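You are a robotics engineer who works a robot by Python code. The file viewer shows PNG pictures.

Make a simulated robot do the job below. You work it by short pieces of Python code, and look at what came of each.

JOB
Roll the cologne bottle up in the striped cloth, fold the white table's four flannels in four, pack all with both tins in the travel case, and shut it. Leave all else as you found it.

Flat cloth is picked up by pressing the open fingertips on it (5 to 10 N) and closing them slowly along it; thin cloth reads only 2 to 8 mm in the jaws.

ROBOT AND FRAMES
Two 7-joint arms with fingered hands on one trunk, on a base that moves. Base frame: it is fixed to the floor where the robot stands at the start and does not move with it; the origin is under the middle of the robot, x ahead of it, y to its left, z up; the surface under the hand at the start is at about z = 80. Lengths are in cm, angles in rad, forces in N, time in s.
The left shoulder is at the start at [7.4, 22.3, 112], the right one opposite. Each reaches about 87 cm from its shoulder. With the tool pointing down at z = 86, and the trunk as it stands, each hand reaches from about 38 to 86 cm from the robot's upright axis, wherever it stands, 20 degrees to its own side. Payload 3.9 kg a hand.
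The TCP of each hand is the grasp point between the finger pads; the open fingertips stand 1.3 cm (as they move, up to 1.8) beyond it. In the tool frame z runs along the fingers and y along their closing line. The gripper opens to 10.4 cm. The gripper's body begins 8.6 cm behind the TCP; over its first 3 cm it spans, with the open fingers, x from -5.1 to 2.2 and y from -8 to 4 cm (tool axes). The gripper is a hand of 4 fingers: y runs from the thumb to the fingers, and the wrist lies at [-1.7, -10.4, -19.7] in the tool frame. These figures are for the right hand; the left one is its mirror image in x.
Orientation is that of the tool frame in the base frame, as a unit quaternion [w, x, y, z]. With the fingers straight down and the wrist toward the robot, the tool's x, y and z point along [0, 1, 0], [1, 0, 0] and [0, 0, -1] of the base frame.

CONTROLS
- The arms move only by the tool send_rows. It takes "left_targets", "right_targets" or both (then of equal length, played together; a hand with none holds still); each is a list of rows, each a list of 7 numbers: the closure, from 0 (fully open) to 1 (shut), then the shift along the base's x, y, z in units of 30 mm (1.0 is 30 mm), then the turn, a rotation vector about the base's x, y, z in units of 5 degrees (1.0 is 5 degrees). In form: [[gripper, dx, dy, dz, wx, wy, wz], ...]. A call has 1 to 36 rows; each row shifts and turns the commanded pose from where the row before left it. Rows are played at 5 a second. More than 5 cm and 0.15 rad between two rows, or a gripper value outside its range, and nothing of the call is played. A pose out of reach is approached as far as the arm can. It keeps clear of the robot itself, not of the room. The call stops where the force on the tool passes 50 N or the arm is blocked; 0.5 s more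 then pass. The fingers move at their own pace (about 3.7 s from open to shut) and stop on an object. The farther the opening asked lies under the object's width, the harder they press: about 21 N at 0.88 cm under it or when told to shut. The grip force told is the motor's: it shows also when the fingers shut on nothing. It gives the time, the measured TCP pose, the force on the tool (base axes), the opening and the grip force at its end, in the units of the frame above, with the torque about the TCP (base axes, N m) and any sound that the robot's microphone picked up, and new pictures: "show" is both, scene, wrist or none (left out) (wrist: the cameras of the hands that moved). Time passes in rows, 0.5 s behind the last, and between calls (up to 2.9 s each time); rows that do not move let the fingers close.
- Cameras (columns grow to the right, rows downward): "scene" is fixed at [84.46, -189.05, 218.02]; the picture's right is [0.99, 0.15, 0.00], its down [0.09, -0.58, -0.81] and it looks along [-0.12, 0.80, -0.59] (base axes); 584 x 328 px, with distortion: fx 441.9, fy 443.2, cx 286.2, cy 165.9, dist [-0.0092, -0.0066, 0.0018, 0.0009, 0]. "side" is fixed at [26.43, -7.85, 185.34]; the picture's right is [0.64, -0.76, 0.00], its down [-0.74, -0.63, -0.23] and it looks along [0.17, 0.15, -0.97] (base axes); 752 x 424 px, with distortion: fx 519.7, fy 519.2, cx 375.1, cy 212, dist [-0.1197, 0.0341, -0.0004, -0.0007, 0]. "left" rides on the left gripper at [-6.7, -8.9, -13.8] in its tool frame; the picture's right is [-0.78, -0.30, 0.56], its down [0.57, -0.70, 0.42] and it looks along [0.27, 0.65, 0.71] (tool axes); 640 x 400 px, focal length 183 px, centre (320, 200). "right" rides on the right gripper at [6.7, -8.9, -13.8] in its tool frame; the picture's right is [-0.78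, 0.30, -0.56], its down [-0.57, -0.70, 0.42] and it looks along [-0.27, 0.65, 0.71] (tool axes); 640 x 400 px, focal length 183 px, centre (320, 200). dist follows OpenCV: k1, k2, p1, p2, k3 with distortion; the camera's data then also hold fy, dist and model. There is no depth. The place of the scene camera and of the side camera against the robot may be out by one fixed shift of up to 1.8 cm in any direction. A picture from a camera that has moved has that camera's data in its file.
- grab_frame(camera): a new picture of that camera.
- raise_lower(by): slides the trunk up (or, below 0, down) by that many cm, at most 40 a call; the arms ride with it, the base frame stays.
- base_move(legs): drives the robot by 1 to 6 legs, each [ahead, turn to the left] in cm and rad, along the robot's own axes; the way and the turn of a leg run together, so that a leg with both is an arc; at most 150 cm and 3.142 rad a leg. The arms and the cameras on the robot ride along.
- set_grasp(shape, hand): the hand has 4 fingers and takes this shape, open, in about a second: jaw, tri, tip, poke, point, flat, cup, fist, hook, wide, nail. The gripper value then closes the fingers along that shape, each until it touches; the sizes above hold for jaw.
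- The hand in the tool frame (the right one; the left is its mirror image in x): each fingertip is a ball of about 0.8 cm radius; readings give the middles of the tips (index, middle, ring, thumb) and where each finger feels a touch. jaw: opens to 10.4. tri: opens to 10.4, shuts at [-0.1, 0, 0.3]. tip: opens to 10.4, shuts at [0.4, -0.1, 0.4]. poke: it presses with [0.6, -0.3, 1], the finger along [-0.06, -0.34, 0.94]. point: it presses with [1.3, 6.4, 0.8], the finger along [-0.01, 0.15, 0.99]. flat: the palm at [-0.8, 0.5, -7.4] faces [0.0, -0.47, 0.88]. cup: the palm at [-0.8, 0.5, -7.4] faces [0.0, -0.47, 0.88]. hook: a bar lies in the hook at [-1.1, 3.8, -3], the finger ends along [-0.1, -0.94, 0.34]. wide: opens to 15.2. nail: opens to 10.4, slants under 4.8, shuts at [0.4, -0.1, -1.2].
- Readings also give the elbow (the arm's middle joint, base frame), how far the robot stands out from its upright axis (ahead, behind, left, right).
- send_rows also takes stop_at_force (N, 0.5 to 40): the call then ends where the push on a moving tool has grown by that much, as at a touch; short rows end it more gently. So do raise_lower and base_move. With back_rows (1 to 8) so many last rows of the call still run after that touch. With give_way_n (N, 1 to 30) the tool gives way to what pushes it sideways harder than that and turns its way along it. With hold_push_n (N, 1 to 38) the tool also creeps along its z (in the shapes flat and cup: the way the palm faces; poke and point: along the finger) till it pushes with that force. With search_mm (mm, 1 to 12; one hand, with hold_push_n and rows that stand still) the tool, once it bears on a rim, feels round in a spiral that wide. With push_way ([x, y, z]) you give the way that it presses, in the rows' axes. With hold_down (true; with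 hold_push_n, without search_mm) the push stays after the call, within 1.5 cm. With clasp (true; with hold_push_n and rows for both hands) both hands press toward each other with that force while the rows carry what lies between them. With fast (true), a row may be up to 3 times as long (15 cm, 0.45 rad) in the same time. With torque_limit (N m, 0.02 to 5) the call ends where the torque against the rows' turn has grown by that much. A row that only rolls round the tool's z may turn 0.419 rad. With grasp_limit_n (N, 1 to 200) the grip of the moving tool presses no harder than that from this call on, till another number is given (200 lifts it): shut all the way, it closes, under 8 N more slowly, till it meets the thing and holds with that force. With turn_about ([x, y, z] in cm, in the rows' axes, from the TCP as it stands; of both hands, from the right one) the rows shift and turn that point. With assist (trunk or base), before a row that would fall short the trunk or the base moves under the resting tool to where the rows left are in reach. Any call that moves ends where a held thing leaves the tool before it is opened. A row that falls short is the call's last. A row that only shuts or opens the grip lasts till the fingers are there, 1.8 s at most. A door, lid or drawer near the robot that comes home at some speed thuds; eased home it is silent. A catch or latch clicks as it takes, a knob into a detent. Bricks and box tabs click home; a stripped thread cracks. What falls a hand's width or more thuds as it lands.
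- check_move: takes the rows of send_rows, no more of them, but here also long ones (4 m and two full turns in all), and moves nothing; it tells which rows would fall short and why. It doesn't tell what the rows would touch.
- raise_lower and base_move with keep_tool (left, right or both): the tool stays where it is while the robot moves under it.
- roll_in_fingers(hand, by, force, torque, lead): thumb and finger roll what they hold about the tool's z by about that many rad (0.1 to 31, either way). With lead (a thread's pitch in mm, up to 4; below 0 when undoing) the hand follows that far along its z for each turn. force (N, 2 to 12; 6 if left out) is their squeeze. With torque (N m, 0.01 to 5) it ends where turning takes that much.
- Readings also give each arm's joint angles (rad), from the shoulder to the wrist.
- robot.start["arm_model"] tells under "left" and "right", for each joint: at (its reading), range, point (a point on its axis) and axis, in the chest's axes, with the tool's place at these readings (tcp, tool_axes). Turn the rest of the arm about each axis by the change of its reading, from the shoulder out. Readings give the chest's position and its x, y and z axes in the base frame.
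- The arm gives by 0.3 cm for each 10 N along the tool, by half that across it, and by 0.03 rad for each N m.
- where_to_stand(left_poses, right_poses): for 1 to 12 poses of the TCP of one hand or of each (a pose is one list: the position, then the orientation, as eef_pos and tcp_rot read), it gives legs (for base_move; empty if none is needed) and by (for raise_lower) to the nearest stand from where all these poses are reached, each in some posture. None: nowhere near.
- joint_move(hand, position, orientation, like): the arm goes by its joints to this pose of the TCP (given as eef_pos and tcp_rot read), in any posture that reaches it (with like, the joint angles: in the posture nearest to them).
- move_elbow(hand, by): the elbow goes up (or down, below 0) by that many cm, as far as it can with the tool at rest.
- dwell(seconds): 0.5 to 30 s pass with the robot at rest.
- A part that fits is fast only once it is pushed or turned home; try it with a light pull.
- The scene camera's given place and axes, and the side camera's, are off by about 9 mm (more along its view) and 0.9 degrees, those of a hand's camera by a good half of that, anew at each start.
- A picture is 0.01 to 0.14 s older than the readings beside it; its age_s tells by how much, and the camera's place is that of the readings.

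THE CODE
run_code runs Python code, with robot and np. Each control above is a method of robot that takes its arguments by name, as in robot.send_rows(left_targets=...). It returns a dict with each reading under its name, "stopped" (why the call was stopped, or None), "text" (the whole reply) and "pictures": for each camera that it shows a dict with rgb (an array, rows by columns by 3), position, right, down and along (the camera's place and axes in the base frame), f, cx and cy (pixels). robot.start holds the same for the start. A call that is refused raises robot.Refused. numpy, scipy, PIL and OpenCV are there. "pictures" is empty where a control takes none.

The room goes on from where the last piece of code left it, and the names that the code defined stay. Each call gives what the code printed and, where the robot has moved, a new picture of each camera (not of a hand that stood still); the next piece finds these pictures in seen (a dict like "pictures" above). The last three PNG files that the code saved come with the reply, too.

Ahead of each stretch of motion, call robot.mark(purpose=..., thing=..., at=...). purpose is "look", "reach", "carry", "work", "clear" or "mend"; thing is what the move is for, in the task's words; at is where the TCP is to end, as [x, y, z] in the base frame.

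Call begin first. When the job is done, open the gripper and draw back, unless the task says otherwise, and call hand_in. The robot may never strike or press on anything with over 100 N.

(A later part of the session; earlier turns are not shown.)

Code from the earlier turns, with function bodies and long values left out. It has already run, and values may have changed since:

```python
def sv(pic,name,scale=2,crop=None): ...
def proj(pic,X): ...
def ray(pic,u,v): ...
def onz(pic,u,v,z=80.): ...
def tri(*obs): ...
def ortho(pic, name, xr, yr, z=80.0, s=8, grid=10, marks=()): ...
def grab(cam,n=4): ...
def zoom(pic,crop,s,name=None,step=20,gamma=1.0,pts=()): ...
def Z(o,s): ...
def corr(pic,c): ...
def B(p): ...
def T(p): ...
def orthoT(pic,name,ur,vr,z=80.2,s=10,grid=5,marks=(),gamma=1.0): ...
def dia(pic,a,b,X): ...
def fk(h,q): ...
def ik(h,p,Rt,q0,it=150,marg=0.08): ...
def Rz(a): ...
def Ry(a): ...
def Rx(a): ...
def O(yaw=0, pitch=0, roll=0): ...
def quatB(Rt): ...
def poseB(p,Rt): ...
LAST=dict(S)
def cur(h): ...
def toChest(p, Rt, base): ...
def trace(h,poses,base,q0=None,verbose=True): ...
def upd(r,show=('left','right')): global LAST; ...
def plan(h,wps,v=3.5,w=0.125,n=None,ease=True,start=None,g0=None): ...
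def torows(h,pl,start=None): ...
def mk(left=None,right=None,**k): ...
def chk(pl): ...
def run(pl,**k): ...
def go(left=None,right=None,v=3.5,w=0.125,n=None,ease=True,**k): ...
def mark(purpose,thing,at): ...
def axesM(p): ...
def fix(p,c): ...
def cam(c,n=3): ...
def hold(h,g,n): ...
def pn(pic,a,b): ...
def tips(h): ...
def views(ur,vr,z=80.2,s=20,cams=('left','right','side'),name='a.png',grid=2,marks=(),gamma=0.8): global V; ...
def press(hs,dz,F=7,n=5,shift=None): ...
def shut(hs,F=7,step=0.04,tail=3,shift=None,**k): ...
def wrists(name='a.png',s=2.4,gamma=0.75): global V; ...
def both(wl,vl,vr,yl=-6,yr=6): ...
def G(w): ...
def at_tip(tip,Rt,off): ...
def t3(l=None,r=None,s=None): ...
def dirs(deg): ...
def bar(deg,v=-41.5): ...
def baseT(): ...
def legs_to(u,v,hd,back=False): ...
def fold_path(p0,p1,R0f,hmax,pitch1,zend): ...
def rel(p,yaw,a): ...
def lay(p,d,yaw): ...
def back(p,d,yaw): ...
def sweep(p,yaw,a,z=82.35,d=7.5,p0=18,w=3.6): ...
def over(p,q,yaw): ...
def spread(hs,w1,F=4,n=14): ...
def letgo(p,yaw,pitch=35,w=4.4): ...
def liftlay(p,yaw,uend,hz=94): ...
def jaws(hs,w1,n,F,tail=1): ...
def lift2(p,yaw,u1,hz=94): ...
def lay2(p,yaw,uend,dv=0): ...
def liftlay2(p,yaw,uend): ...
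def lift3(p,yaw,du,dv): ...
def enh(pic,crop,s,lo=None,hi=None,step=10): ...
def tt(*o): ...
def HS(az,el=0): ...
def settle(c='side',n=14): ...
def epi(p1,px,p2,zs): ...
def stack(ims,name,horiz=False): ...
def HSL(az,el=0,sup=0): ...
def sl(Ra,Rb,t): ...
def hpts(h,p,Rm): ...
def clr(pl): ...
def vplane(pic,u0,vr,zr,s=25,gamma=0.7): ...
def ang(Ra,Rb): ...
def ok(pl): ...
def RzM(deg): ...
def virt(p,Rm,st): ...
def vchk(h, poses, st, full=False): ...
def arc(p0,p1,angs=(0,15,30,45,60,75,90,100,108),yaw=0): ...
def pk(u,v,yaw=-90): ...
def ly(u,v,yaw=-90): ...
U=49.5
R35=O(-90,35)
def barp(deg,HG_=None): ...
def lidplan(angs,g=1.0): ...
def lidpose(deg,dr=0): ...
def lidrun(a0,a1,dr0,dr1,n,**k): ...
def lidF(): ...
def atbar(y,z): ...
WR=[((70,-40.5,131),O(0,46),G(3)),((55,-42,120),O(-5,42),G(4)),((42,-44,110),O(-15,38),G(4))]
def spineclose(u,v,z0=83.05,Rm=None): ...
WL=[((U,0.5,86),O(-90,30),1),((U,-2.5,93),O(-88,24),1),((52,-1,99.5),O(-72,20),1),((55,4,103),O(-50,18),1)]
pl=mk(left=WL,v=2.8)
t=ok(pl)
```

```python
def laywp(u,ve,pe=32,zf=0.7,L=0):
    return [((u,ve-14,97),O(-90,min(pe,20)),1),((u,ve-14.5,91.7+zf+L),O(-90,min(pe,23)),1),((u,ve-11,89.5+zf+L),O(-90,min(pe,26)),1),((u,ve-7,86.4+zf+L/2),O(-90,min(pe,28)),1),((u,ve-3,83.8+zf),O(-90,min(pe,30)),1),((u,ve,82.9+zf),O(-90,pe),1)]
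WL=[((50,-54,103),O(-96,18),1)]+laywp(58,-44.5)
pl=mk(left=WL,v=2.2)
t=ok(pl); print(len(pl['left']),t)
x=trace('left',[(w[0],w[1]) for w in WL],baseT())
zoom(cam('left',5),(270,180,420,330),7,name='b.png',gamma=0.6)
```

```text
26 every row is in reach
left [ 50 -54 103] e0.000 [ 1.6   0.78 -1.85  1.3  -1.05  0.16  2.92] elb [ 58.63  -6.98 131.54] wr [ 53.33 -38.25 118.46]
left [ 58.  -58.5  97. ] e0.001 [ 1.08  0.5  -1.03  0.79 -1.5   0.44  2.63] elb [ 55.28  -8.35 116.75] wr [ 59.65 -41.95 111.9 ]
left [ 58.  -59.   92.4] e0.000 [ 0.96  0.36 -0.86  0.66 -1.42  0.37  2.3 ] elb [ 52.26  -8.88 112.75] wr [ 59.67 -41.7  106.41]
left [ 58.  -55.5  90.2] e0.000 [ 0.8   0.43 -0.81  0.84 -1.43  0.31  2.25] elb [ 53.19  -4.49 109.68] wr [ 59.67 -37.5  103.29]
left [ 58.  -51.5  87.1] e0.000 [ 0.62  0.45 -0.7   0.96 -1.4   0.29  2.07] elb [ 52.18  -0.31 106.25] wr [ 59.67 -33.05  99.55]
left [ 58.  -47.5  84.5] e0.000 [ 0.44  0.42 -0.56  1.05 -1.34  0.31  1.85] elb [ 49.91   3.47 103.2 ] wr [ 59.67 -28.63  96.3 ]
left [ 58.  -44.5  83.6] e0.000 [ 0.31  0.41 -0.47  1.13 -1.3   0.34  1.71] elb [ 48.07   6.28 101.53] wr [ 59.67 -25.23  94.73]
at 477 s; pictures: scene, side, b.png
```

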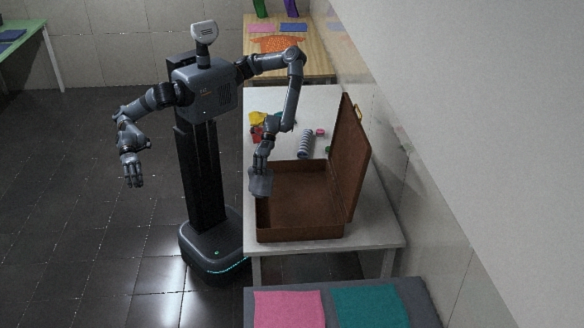

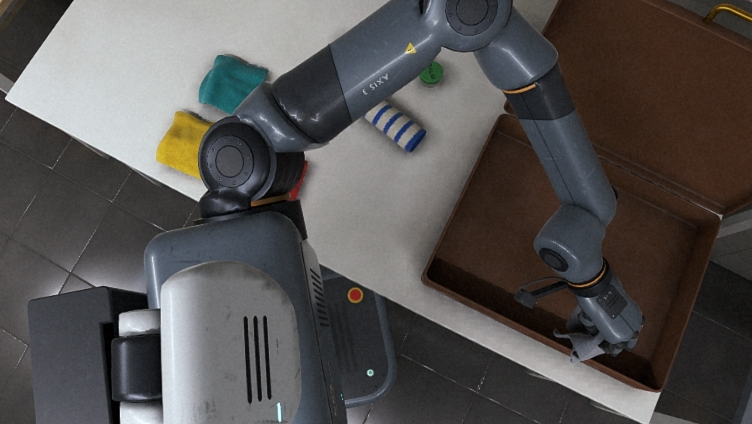

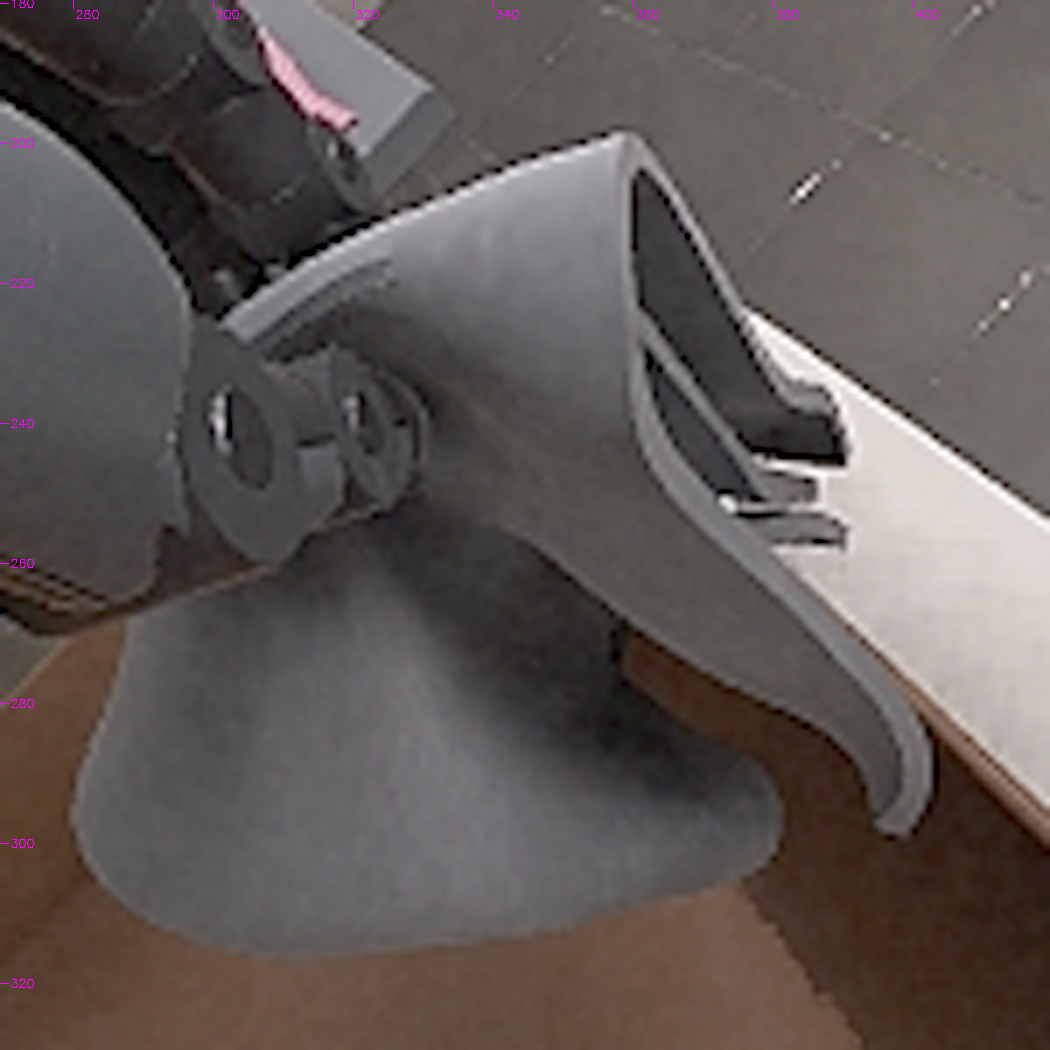

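```python
mark('carry','grey flannel',WL[-1][0])
r=run(pl)
views((34,76),(-68,-26),z=81.2,s=14,name='a.png',cams=('left','side'))
zoom(cam('left'),(250,160,410,310),7,name='b.png',gamma=0.6)
```

```text
t 482.2 stopped: None
  left [ 58.27 -45.18  84.44] z [ 0.01 -0.54 -0.84] y [-0.   -0.84  0.54] F [-0.05 -0.19 -0.3 ] w 0.61 gf 20.8 elb [ 51.86   6.65 104.1 ]
   > left joints allow a turn about the tool's z of: [5.236, -3.491]
   > the left forearm leant on something, up to 35 N
   > hardest press of base, trunk or arm so far: 35 N
at 482 s; hardest press of base, trunk or arm so far: 35 N; pictures: scene, left, side, a.png, b.png
```

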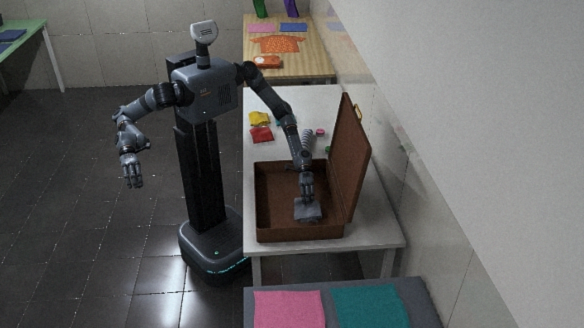

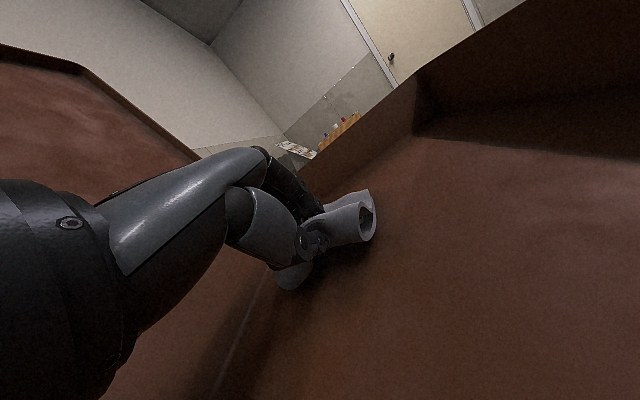

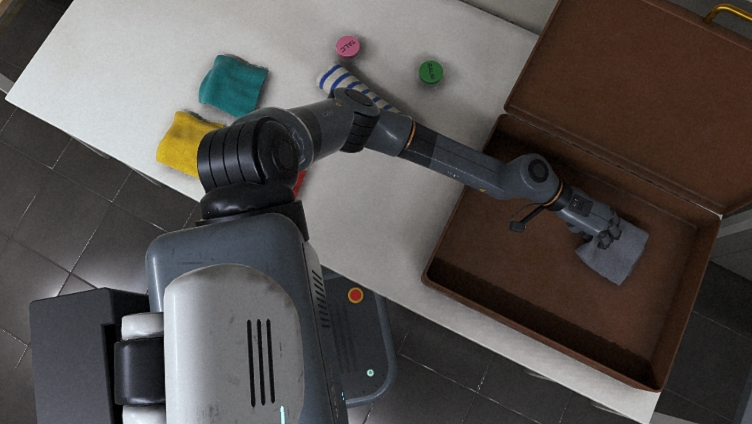

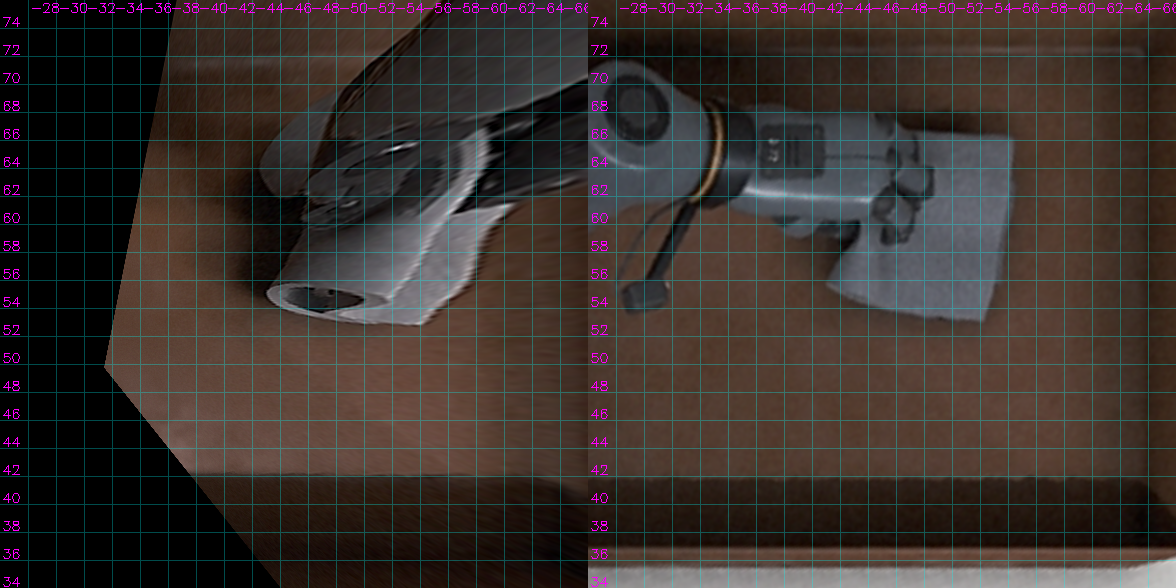

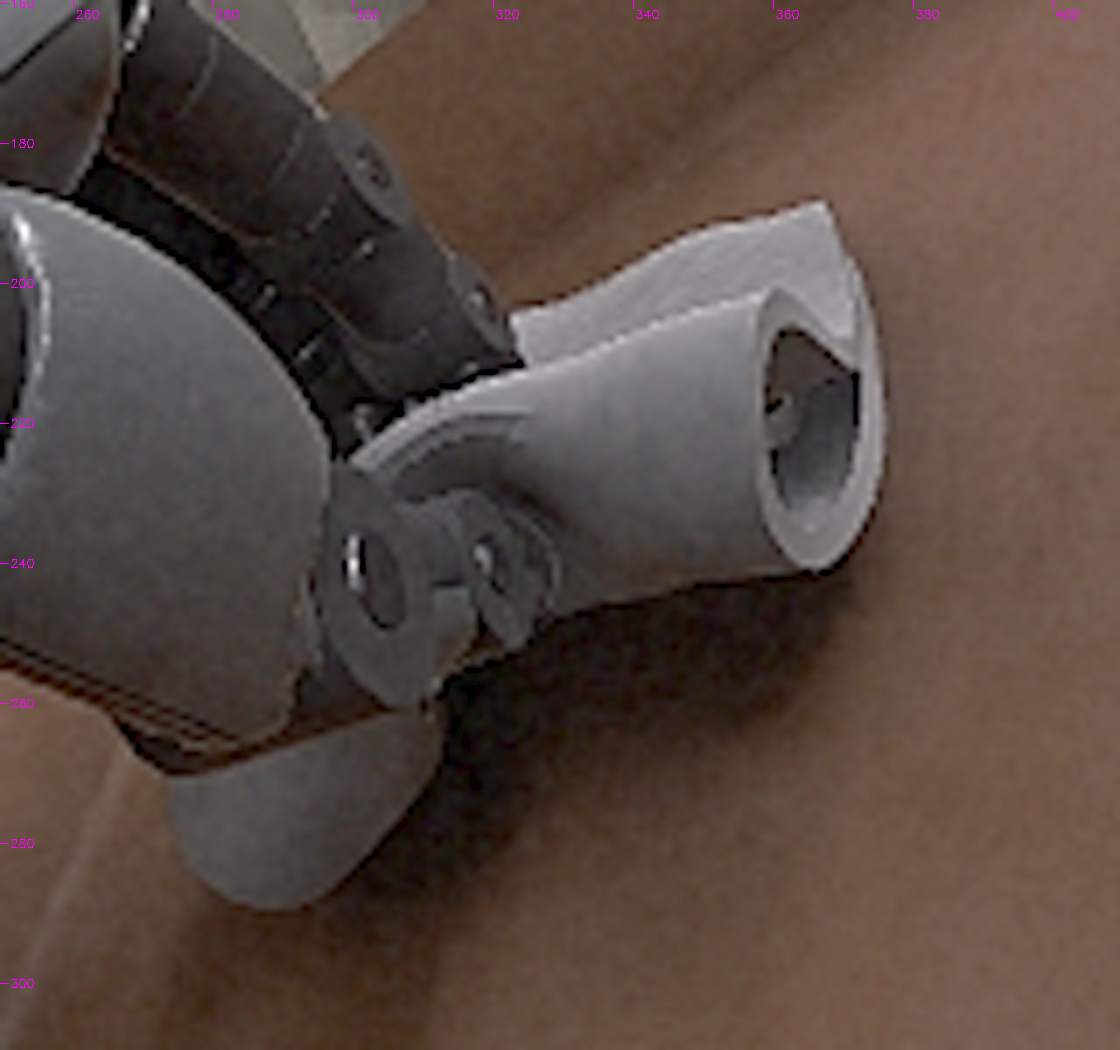

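```python
u_=58.2
seq=[((u_,-44.9,84.4),27,1.0),((u_,-44.7,84.3),22,1.0),((u_,-44.5,84.1),20,G(1.6)),((u_,-44.4,84.0),20,G(2.3)),((u_,-44.3,84.0),20,G(2.9)),((u_,-44.0,84.0),20,G(3.5)),((u_,-43.2,84.1),20,G(4.0)),((u_,-42.0,84.6),20,G(4.4)),((u_,-40.8,85.8),20,G(4.4)),((u_,-39.8,87.8),20,G(4.4)),((57.5,-39,90.5),20,G(4.4)),((56.5,-38.5,93.5),20,G(4.4)),((54.5,-38.5,96.5),20,G(4.4)),((52,-38.8,99),20,G(4.4)),((50,-39,100),20,G(4.4))]
pl={'left':[(np.array(p_),O(-90,pt),g_) for p_,pt,g_ in seq]}
t=ok(pl); print(t)
mark('clear','grey flannel',seq[-1][0])
r=run(pl)
views((34,76),(-68,-26),z=81.4,s=14,name='a.png',cams=('left','side'))
wrists('w.png')
```

```text
every row is in reach
t 485.7 stopped: None
  left [ 49.72 -38.3   99.28] z [-0.01 -0.33 -0.94] y [ 0.01 -0.94  0.33] F [0.07 0.29 0.1 ] w 4.38 gf 0.1 elb [ 62.75   5.8  131.71]
   > left joints allow a turn about the tool's z of: [5.934, -2.269]
   > the left forearm leant on something, up to 35 N
   > hardest press of base, trunk or arm so far: 35 N
at 486 s; hardest press of base, trunk or arm so far: 35 N; pictures: scene, left, side, a.png, w.png
```

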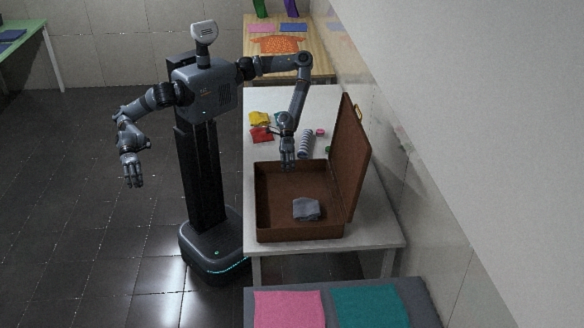

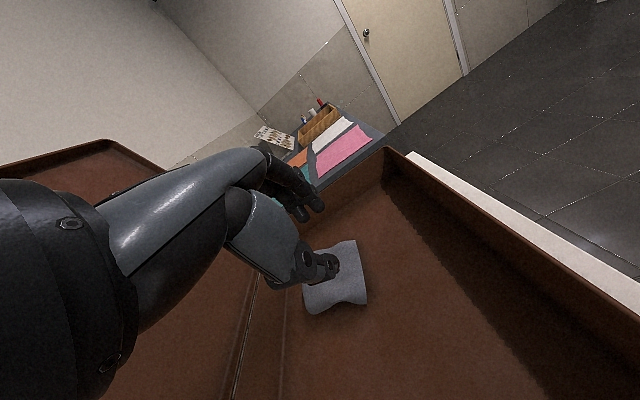

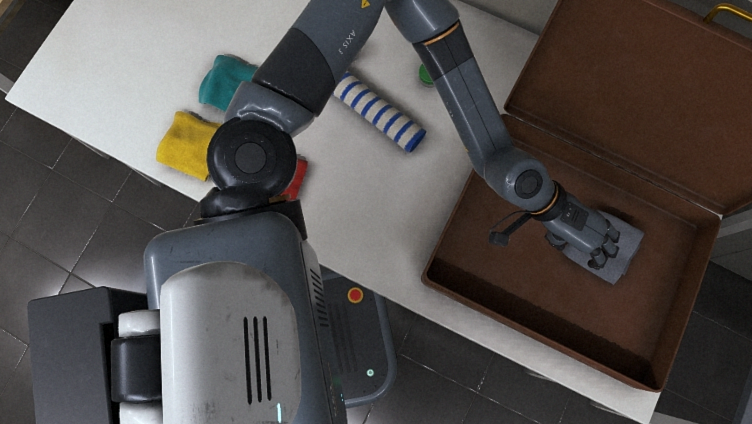

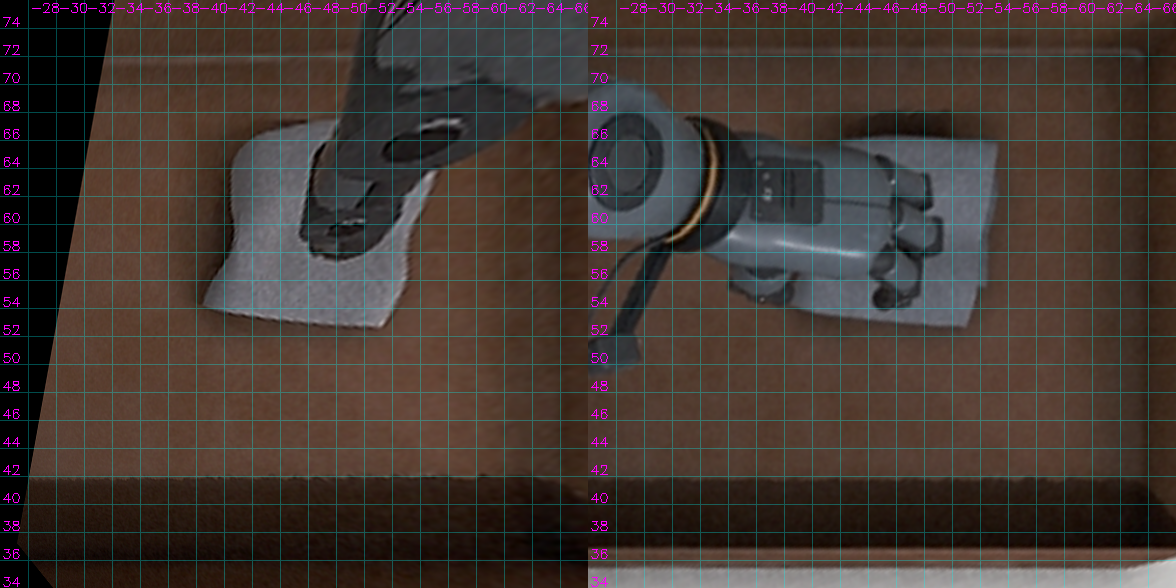

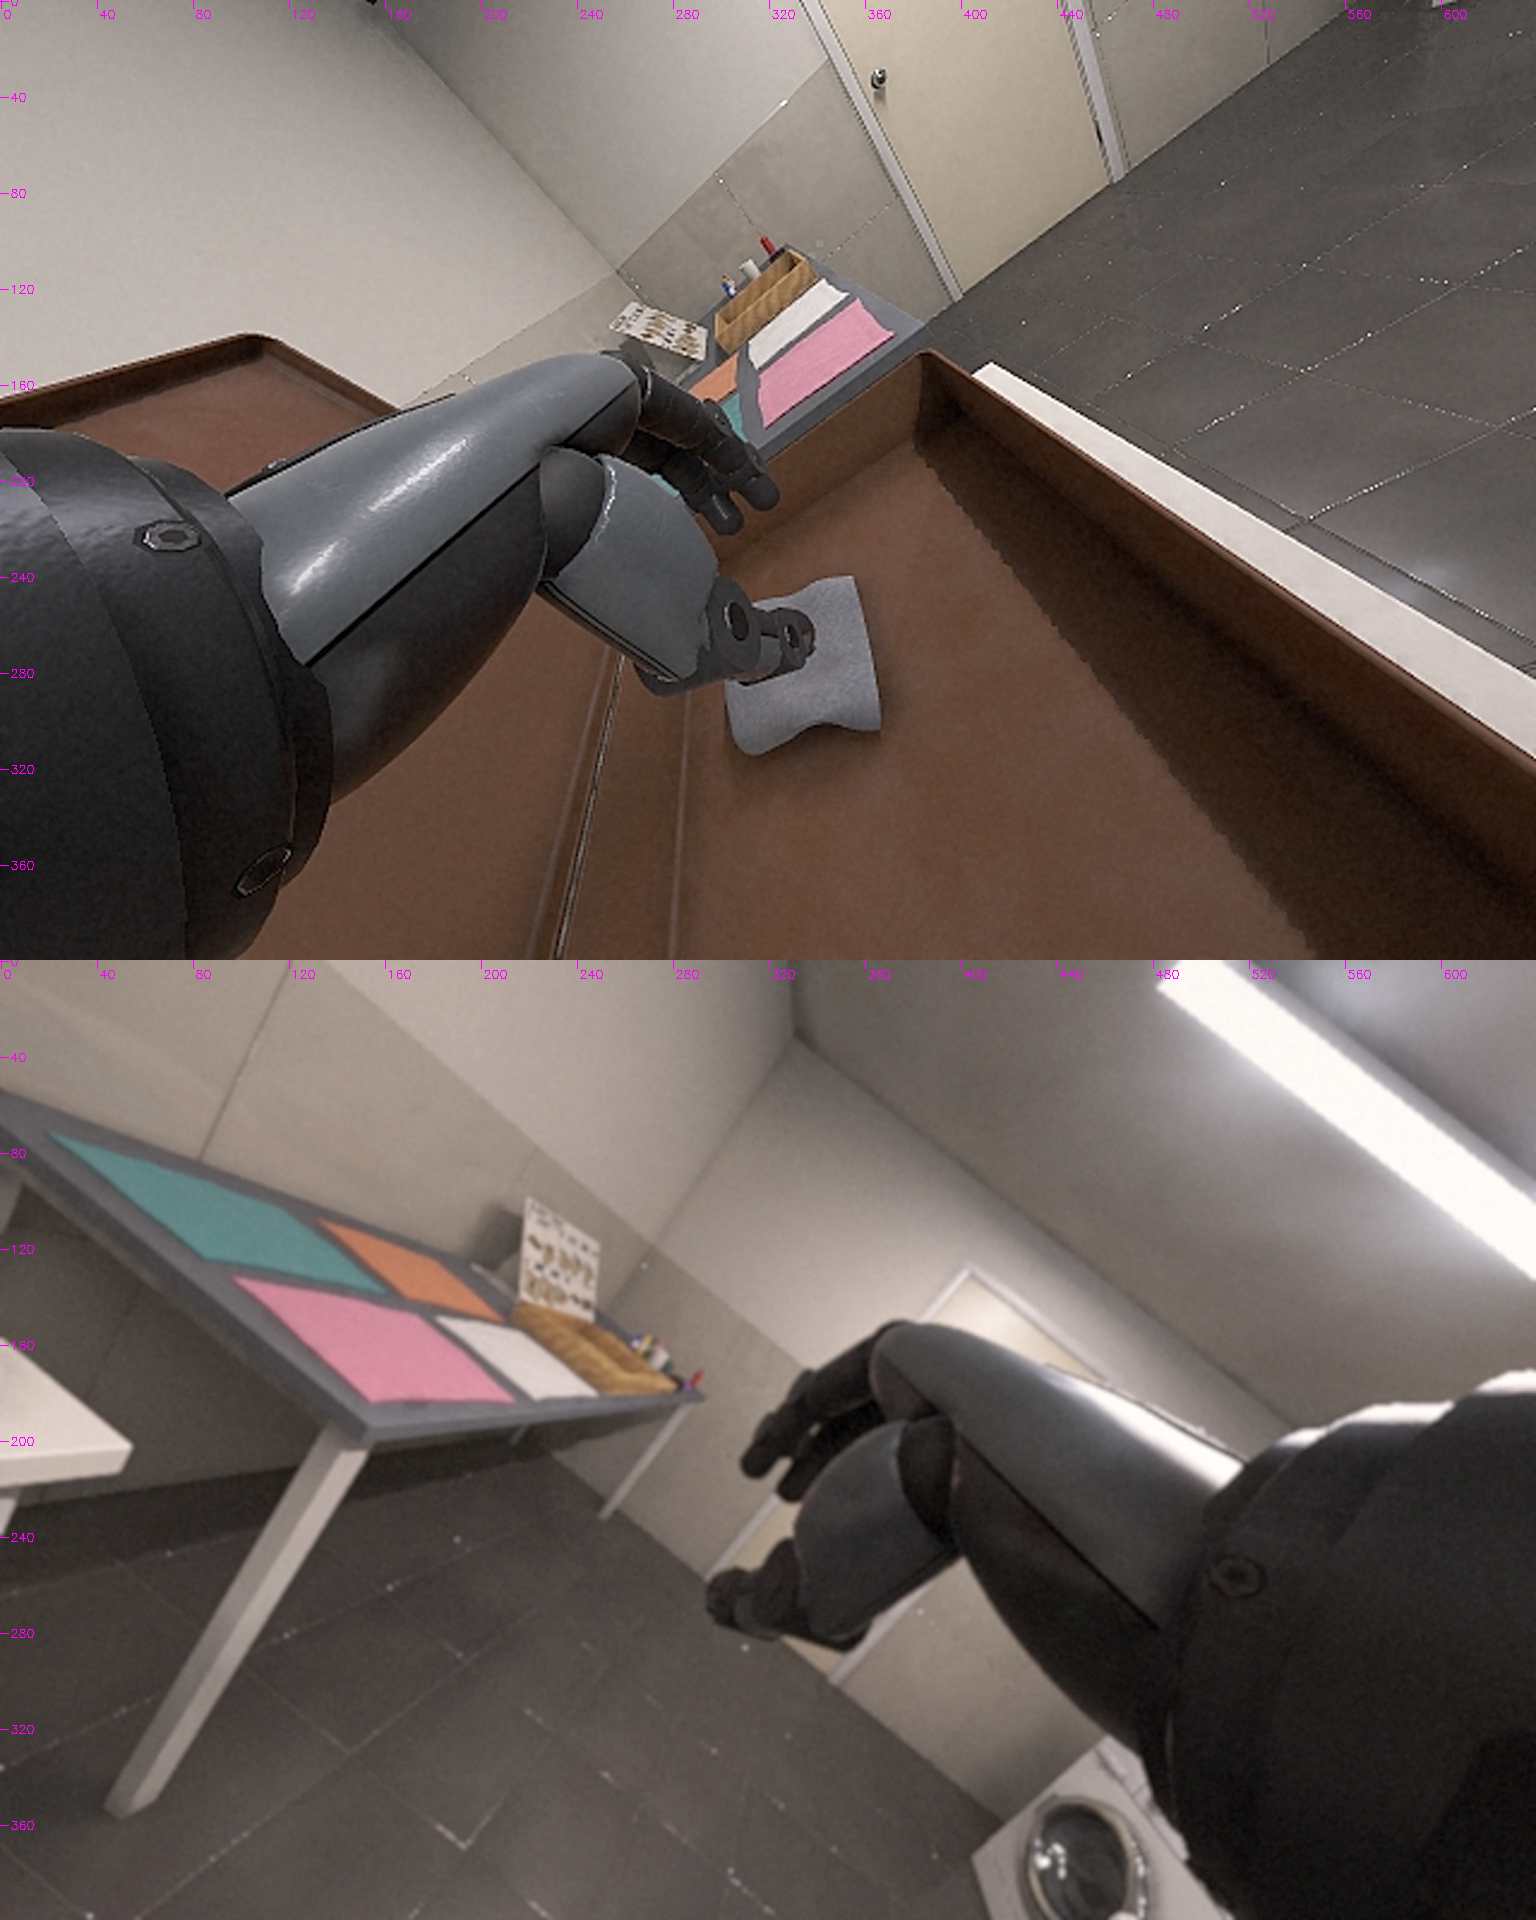

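```python
for hd in (7,15,25):
    st=(0.7,6,hd,126.4)
    print(hd,vchk('left',[((52,20,100),O(-45,22)),((44,45,95),O(-80,30))]+pk(40.5,44.5),st))
    print(hd,vchk('left',[((52,20,100),O(-45,22)),((55,45,95),O(-80,30))]+pk(56.5,43),st))
sd=cam('side',3)
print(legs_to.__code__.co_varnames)
```

```text
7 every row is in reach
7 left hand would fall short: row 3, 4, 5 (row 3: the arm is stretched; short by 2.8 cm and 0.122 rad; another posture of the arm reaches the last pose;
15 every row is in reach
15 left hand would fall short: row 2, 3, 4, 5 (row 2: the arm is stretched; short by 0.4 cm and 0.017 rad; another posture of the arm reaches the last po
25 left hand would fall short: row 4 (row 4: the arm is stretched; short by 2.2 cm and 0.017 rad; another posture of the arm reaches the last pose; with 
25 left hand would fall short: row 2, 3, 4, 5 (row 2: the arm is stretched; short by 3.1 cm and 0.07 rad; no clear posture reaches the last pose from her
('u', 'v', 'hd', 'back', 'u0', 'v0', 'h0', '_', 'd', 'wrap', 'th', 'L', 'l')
at 486 s; hardest press of base, trunk or arm so far: 35 N; pictures: scene, side
```

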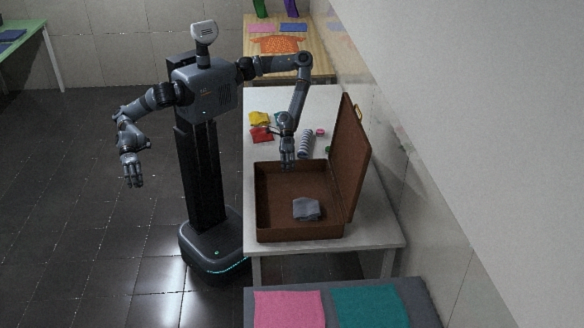

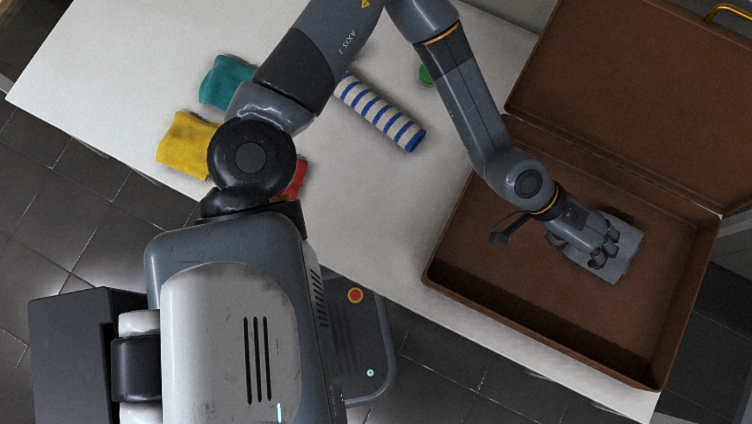

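```python
b=baseT()
for back in (10,16,22):
  u0=b[0]-back*np.cos(np.radians(b[2])); v0=b[1]-back*np.sin(np.radians(b[2]))
  for hd in (-20,-10,0):
    st=(u0,v0,hd,126.4)
    f=lambda t:'OK' if 'every' in t else t[28:90]
    print(back,np.round(st,1),f(vchk('left',[((52,20,100),O(-55,22)),((44,45,95),O(-80,30))]+pk(40.5,44.5),st)),'|',f(vchk('left',[((52,20,100),O(-55,22)),((55,45,95),O(-80,30))]+pk(56.5,43),st)))
```

```text
10 [  5.1   9.6 -20.  126.4] OK | OK
10 [  5.1   9.6 -10.  126.4] OK | OK
10 [  5.1   9.6   0.  126.4] OK | OK
16 [  1.4  14.3 -20.  126.4] OK | OK
16 [  1.4  14.3 -10.  126.4] OK | OK
16 [  1.4  14.3   0.  126.4] OK | row 4 (row 4: the arm is stretched; short by 1.2 cm and 0.017 
22 [ -2.3  19.1 -20.  126.4] OK | OK
22 [ -2.3  19.1 -10.  126.4] OK | OK
22 [ -2.3  19.1   0.  126.4] OK | row 4 (row 4: the arm is stretched; short by 3.6 cm and 0.035
at 486 s; hardest press of base, trunk or arm so far: 35 N; pictures: scene, side
```

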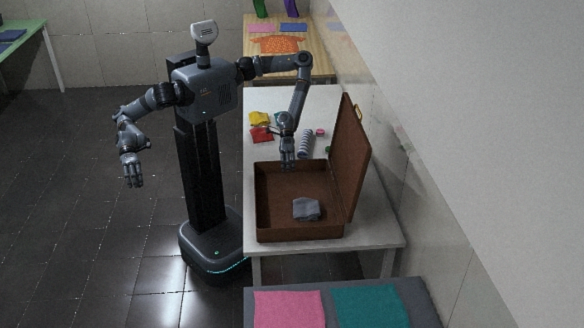

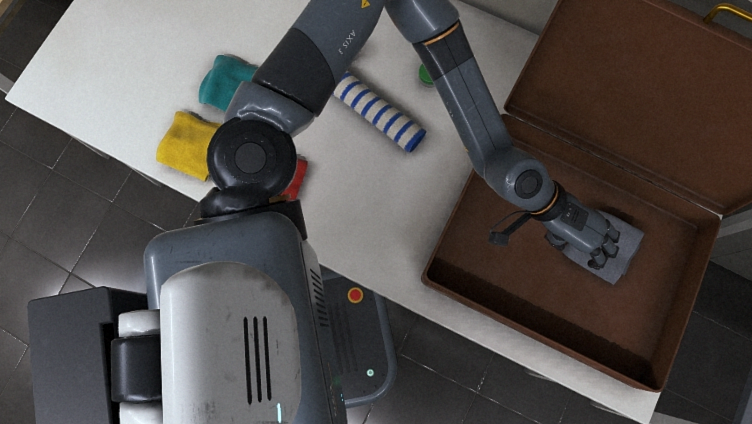

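```python
mark('reach','yellow flannel',(40.5,52,86))
upd(robot.base_move(legs=[[-12,0],[0,float(np.radians(38))]]))
print(baseT())
sd=cam('side',5)
views((28,68),(8,56),z=81.5,s=16,name='a.png',cams=('side',))
WL=[((54,22,99),O(-62,22),G(4.4)),((45,44,95),O(-82,30),G(4.4)),((40.5,52,88),R35,G(4.4))]
pl=mk(left=WL,v=4.2)
t=ok(pl); print(len(pl['left']),t)
```

```text
t 488.9 stopped: None
  left [58.91  2.89 99.19] z [ 0.2  -0.27 -0.94] y [ 0.58 -0.74  0.33] F [-0.13  0.34 -0.1 ] w 4.38 gf 0.2 elb [ 42.25  45.74 131.59]
  right [ 24.7  -50.56 110.1 ] z [ 0.5  -0.36 -0.79] y [ 0.64 -0.46  0.62] F [-0.02 -0.1   0.  ] w 3.87 gf 0.1 elb [-20.07 -19.06 112.2 ]
   > hardest press of base, trunk or arm so far: 35 N
(3.991337514690489, 11.014886510710147, -14.311017222057492, 126.47)
16 every row is in reach
at 489 s; hardest press of base, trunk or arm so far: 35 N; pictures: scene, right, left, side, a.png
```

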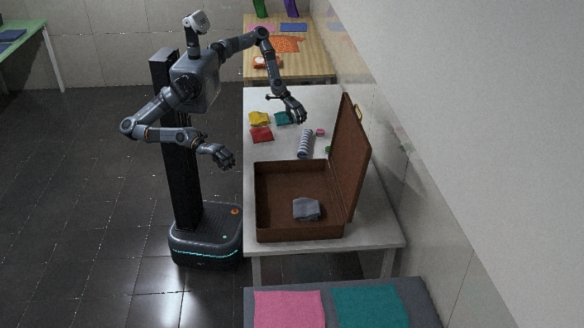

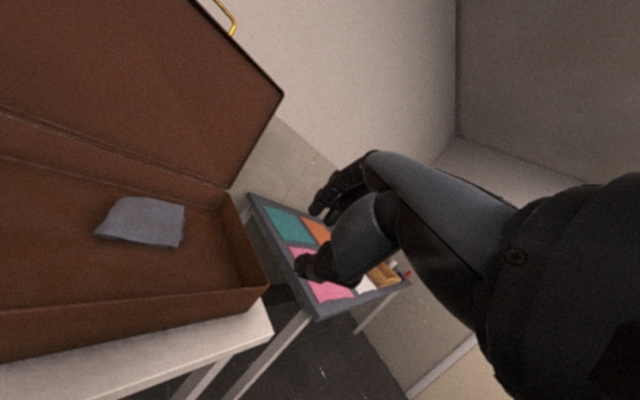

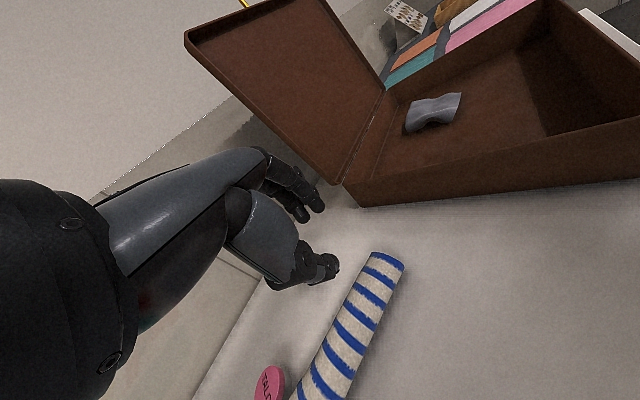

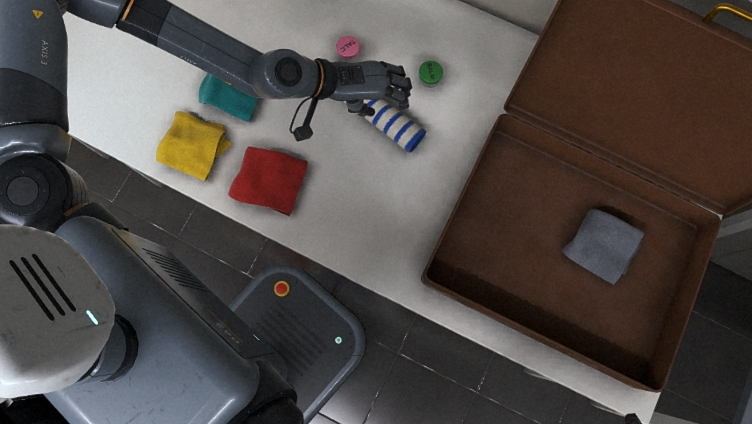

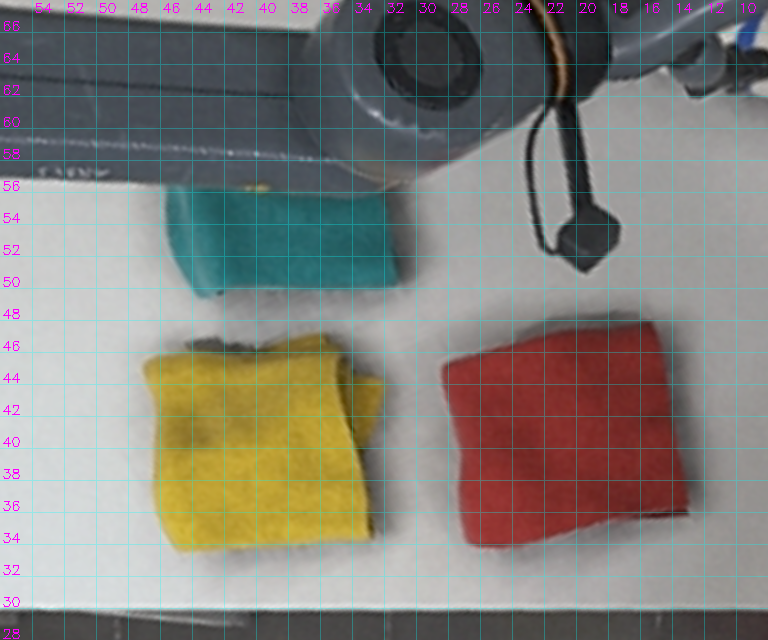

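```python
WL=[((54,22,99),O(-62,22),G(4.4)),((45,44,95),O(-82,30),G(4.4)),((40,51,89),R35,G(4.4)),((39.8,50,85),R35,G(4.4))]
pl=mk(left=WL,v=4.0)
t=ok(pl); print(len(pl['left']),t)
if 'every row' in t:
    r=run(pl)
    pl_=cam('left',5)
    P=[(u_,46.3,z_) for u_ in (36,38,40,42,44) for z_ in (80,81,82,83)]
    zoom(pl_,(260,160,420,310),7,name='b.png',gamma=0.6,pts=[tuple(proj(pl_,B(np.array(x,float)))) for x in P])
```

```text
18 every row is in reach
t 493.4 stopped: None
  left [39.77 49.97 84.98] z [-0.   -0.57 -0.82] y [ 0.   -0.82  0.57] F [-0.13  0.34 -0.1 ] w 4.38 gf 0.1 elb [ 16.29  57.92 115.49]
   > left joints allow a turn about the tool's z of: [4.014, -1.571]
   > hardest press of base, trunk or arm so far: 35 N
at 493 s; hardest press of base, trunk or arm so far: 35 N; pictures: scene, left, side, b.png
```

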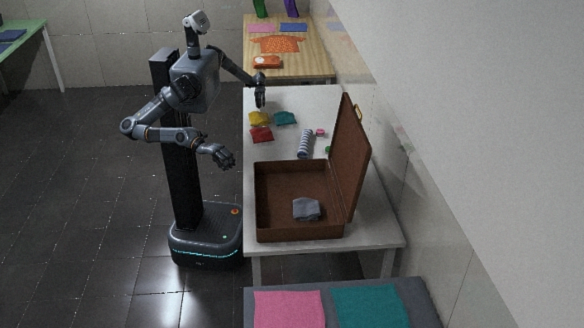

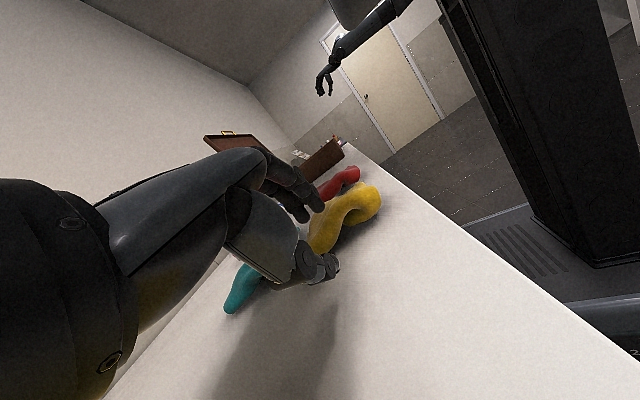

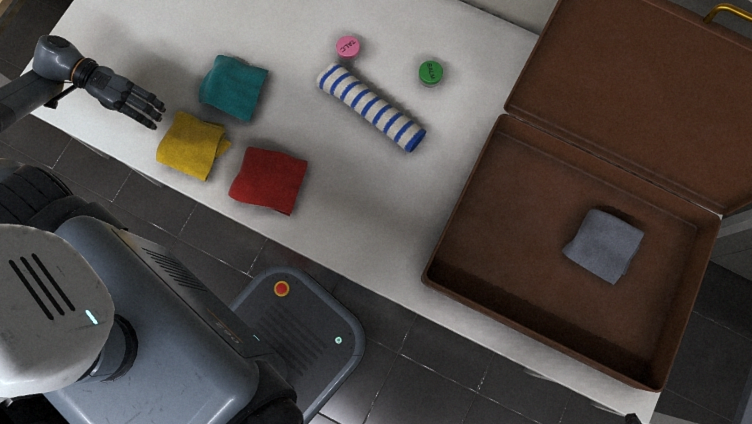

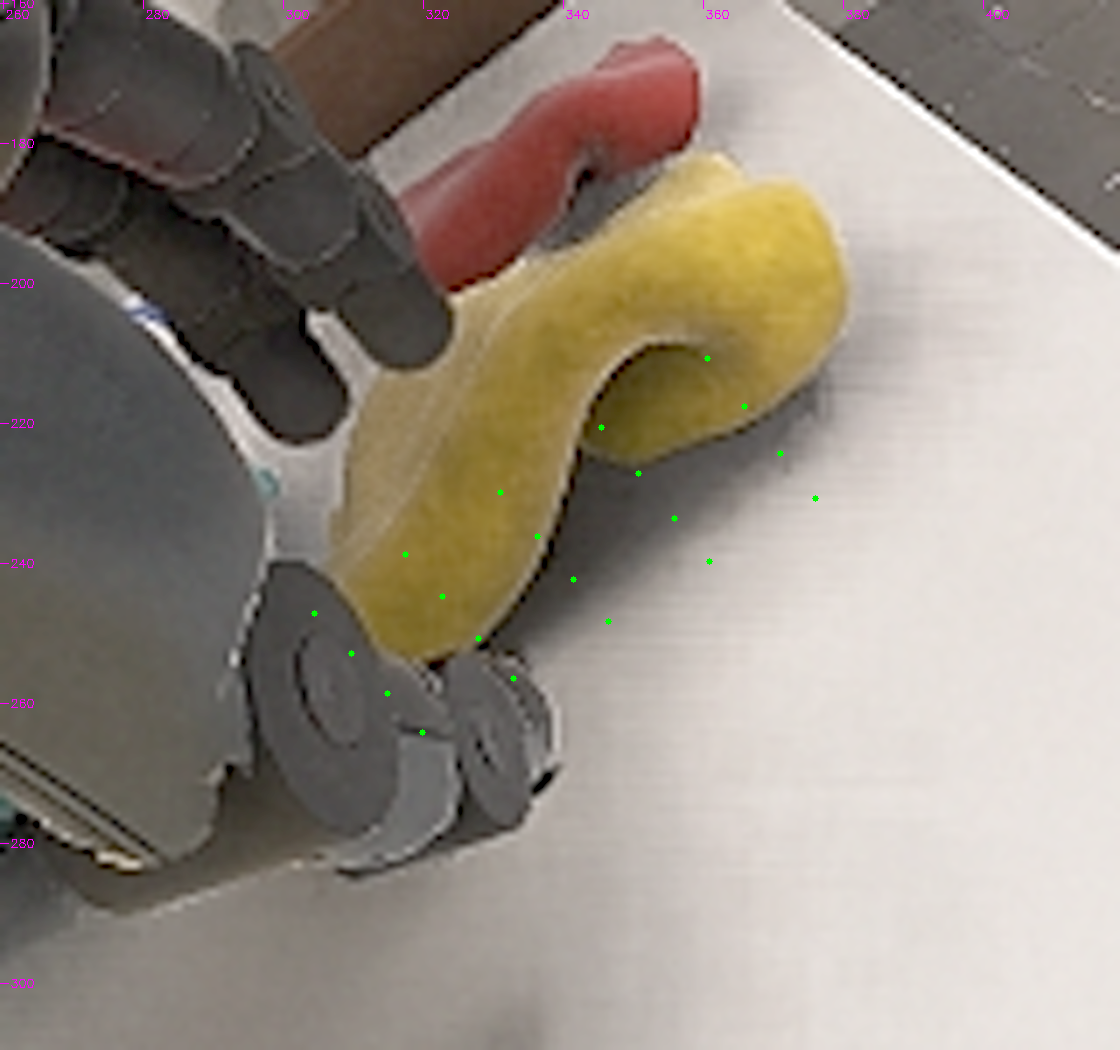

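```python
uy=38.8
WL=[((39.2,47.2,85.6),R35,G(5.2)),((uy,45.4,84.0),R35,G(5.2)),((uy,44.3,83.4),R35,G(5.2)),((uy,42.6,83.35),R35,G(5.2))]
pl=mk(left=WL,v=1.3)
t=ok(pl); print(len(pl['left']),t)
if 'every row' in t:
    mark('reach','yellow flannel',WL[-1][0])
    r=run(pl)
    zoom(cam('left',3),(250,160,410,310),7,name='b.png',gamma=0.6)
    views((28,56),(26,56),z=81.5,s=16,name='a.png',cams=('side',))
```

```text
9 every row is in reach
t 495.4 stopped: None
  left [38.8  42.64 83.38] z [ 0.   -0.57 -0.82] y [-0.01 -0.82  0.57] F [0.02 0.51 0.1 ] w 5.02 gf 0.1 elb [ 14.15  57.69 115.21]
   > left joints allow a turn about the tool's z of: [4.014, -1.745]
   > hardest press of base, trunk or arm so far: 35 N
at 495 s; hardest press of base, trunk or arm so far: 35 N; pictures: scene, left, side, b.png, a.png
```

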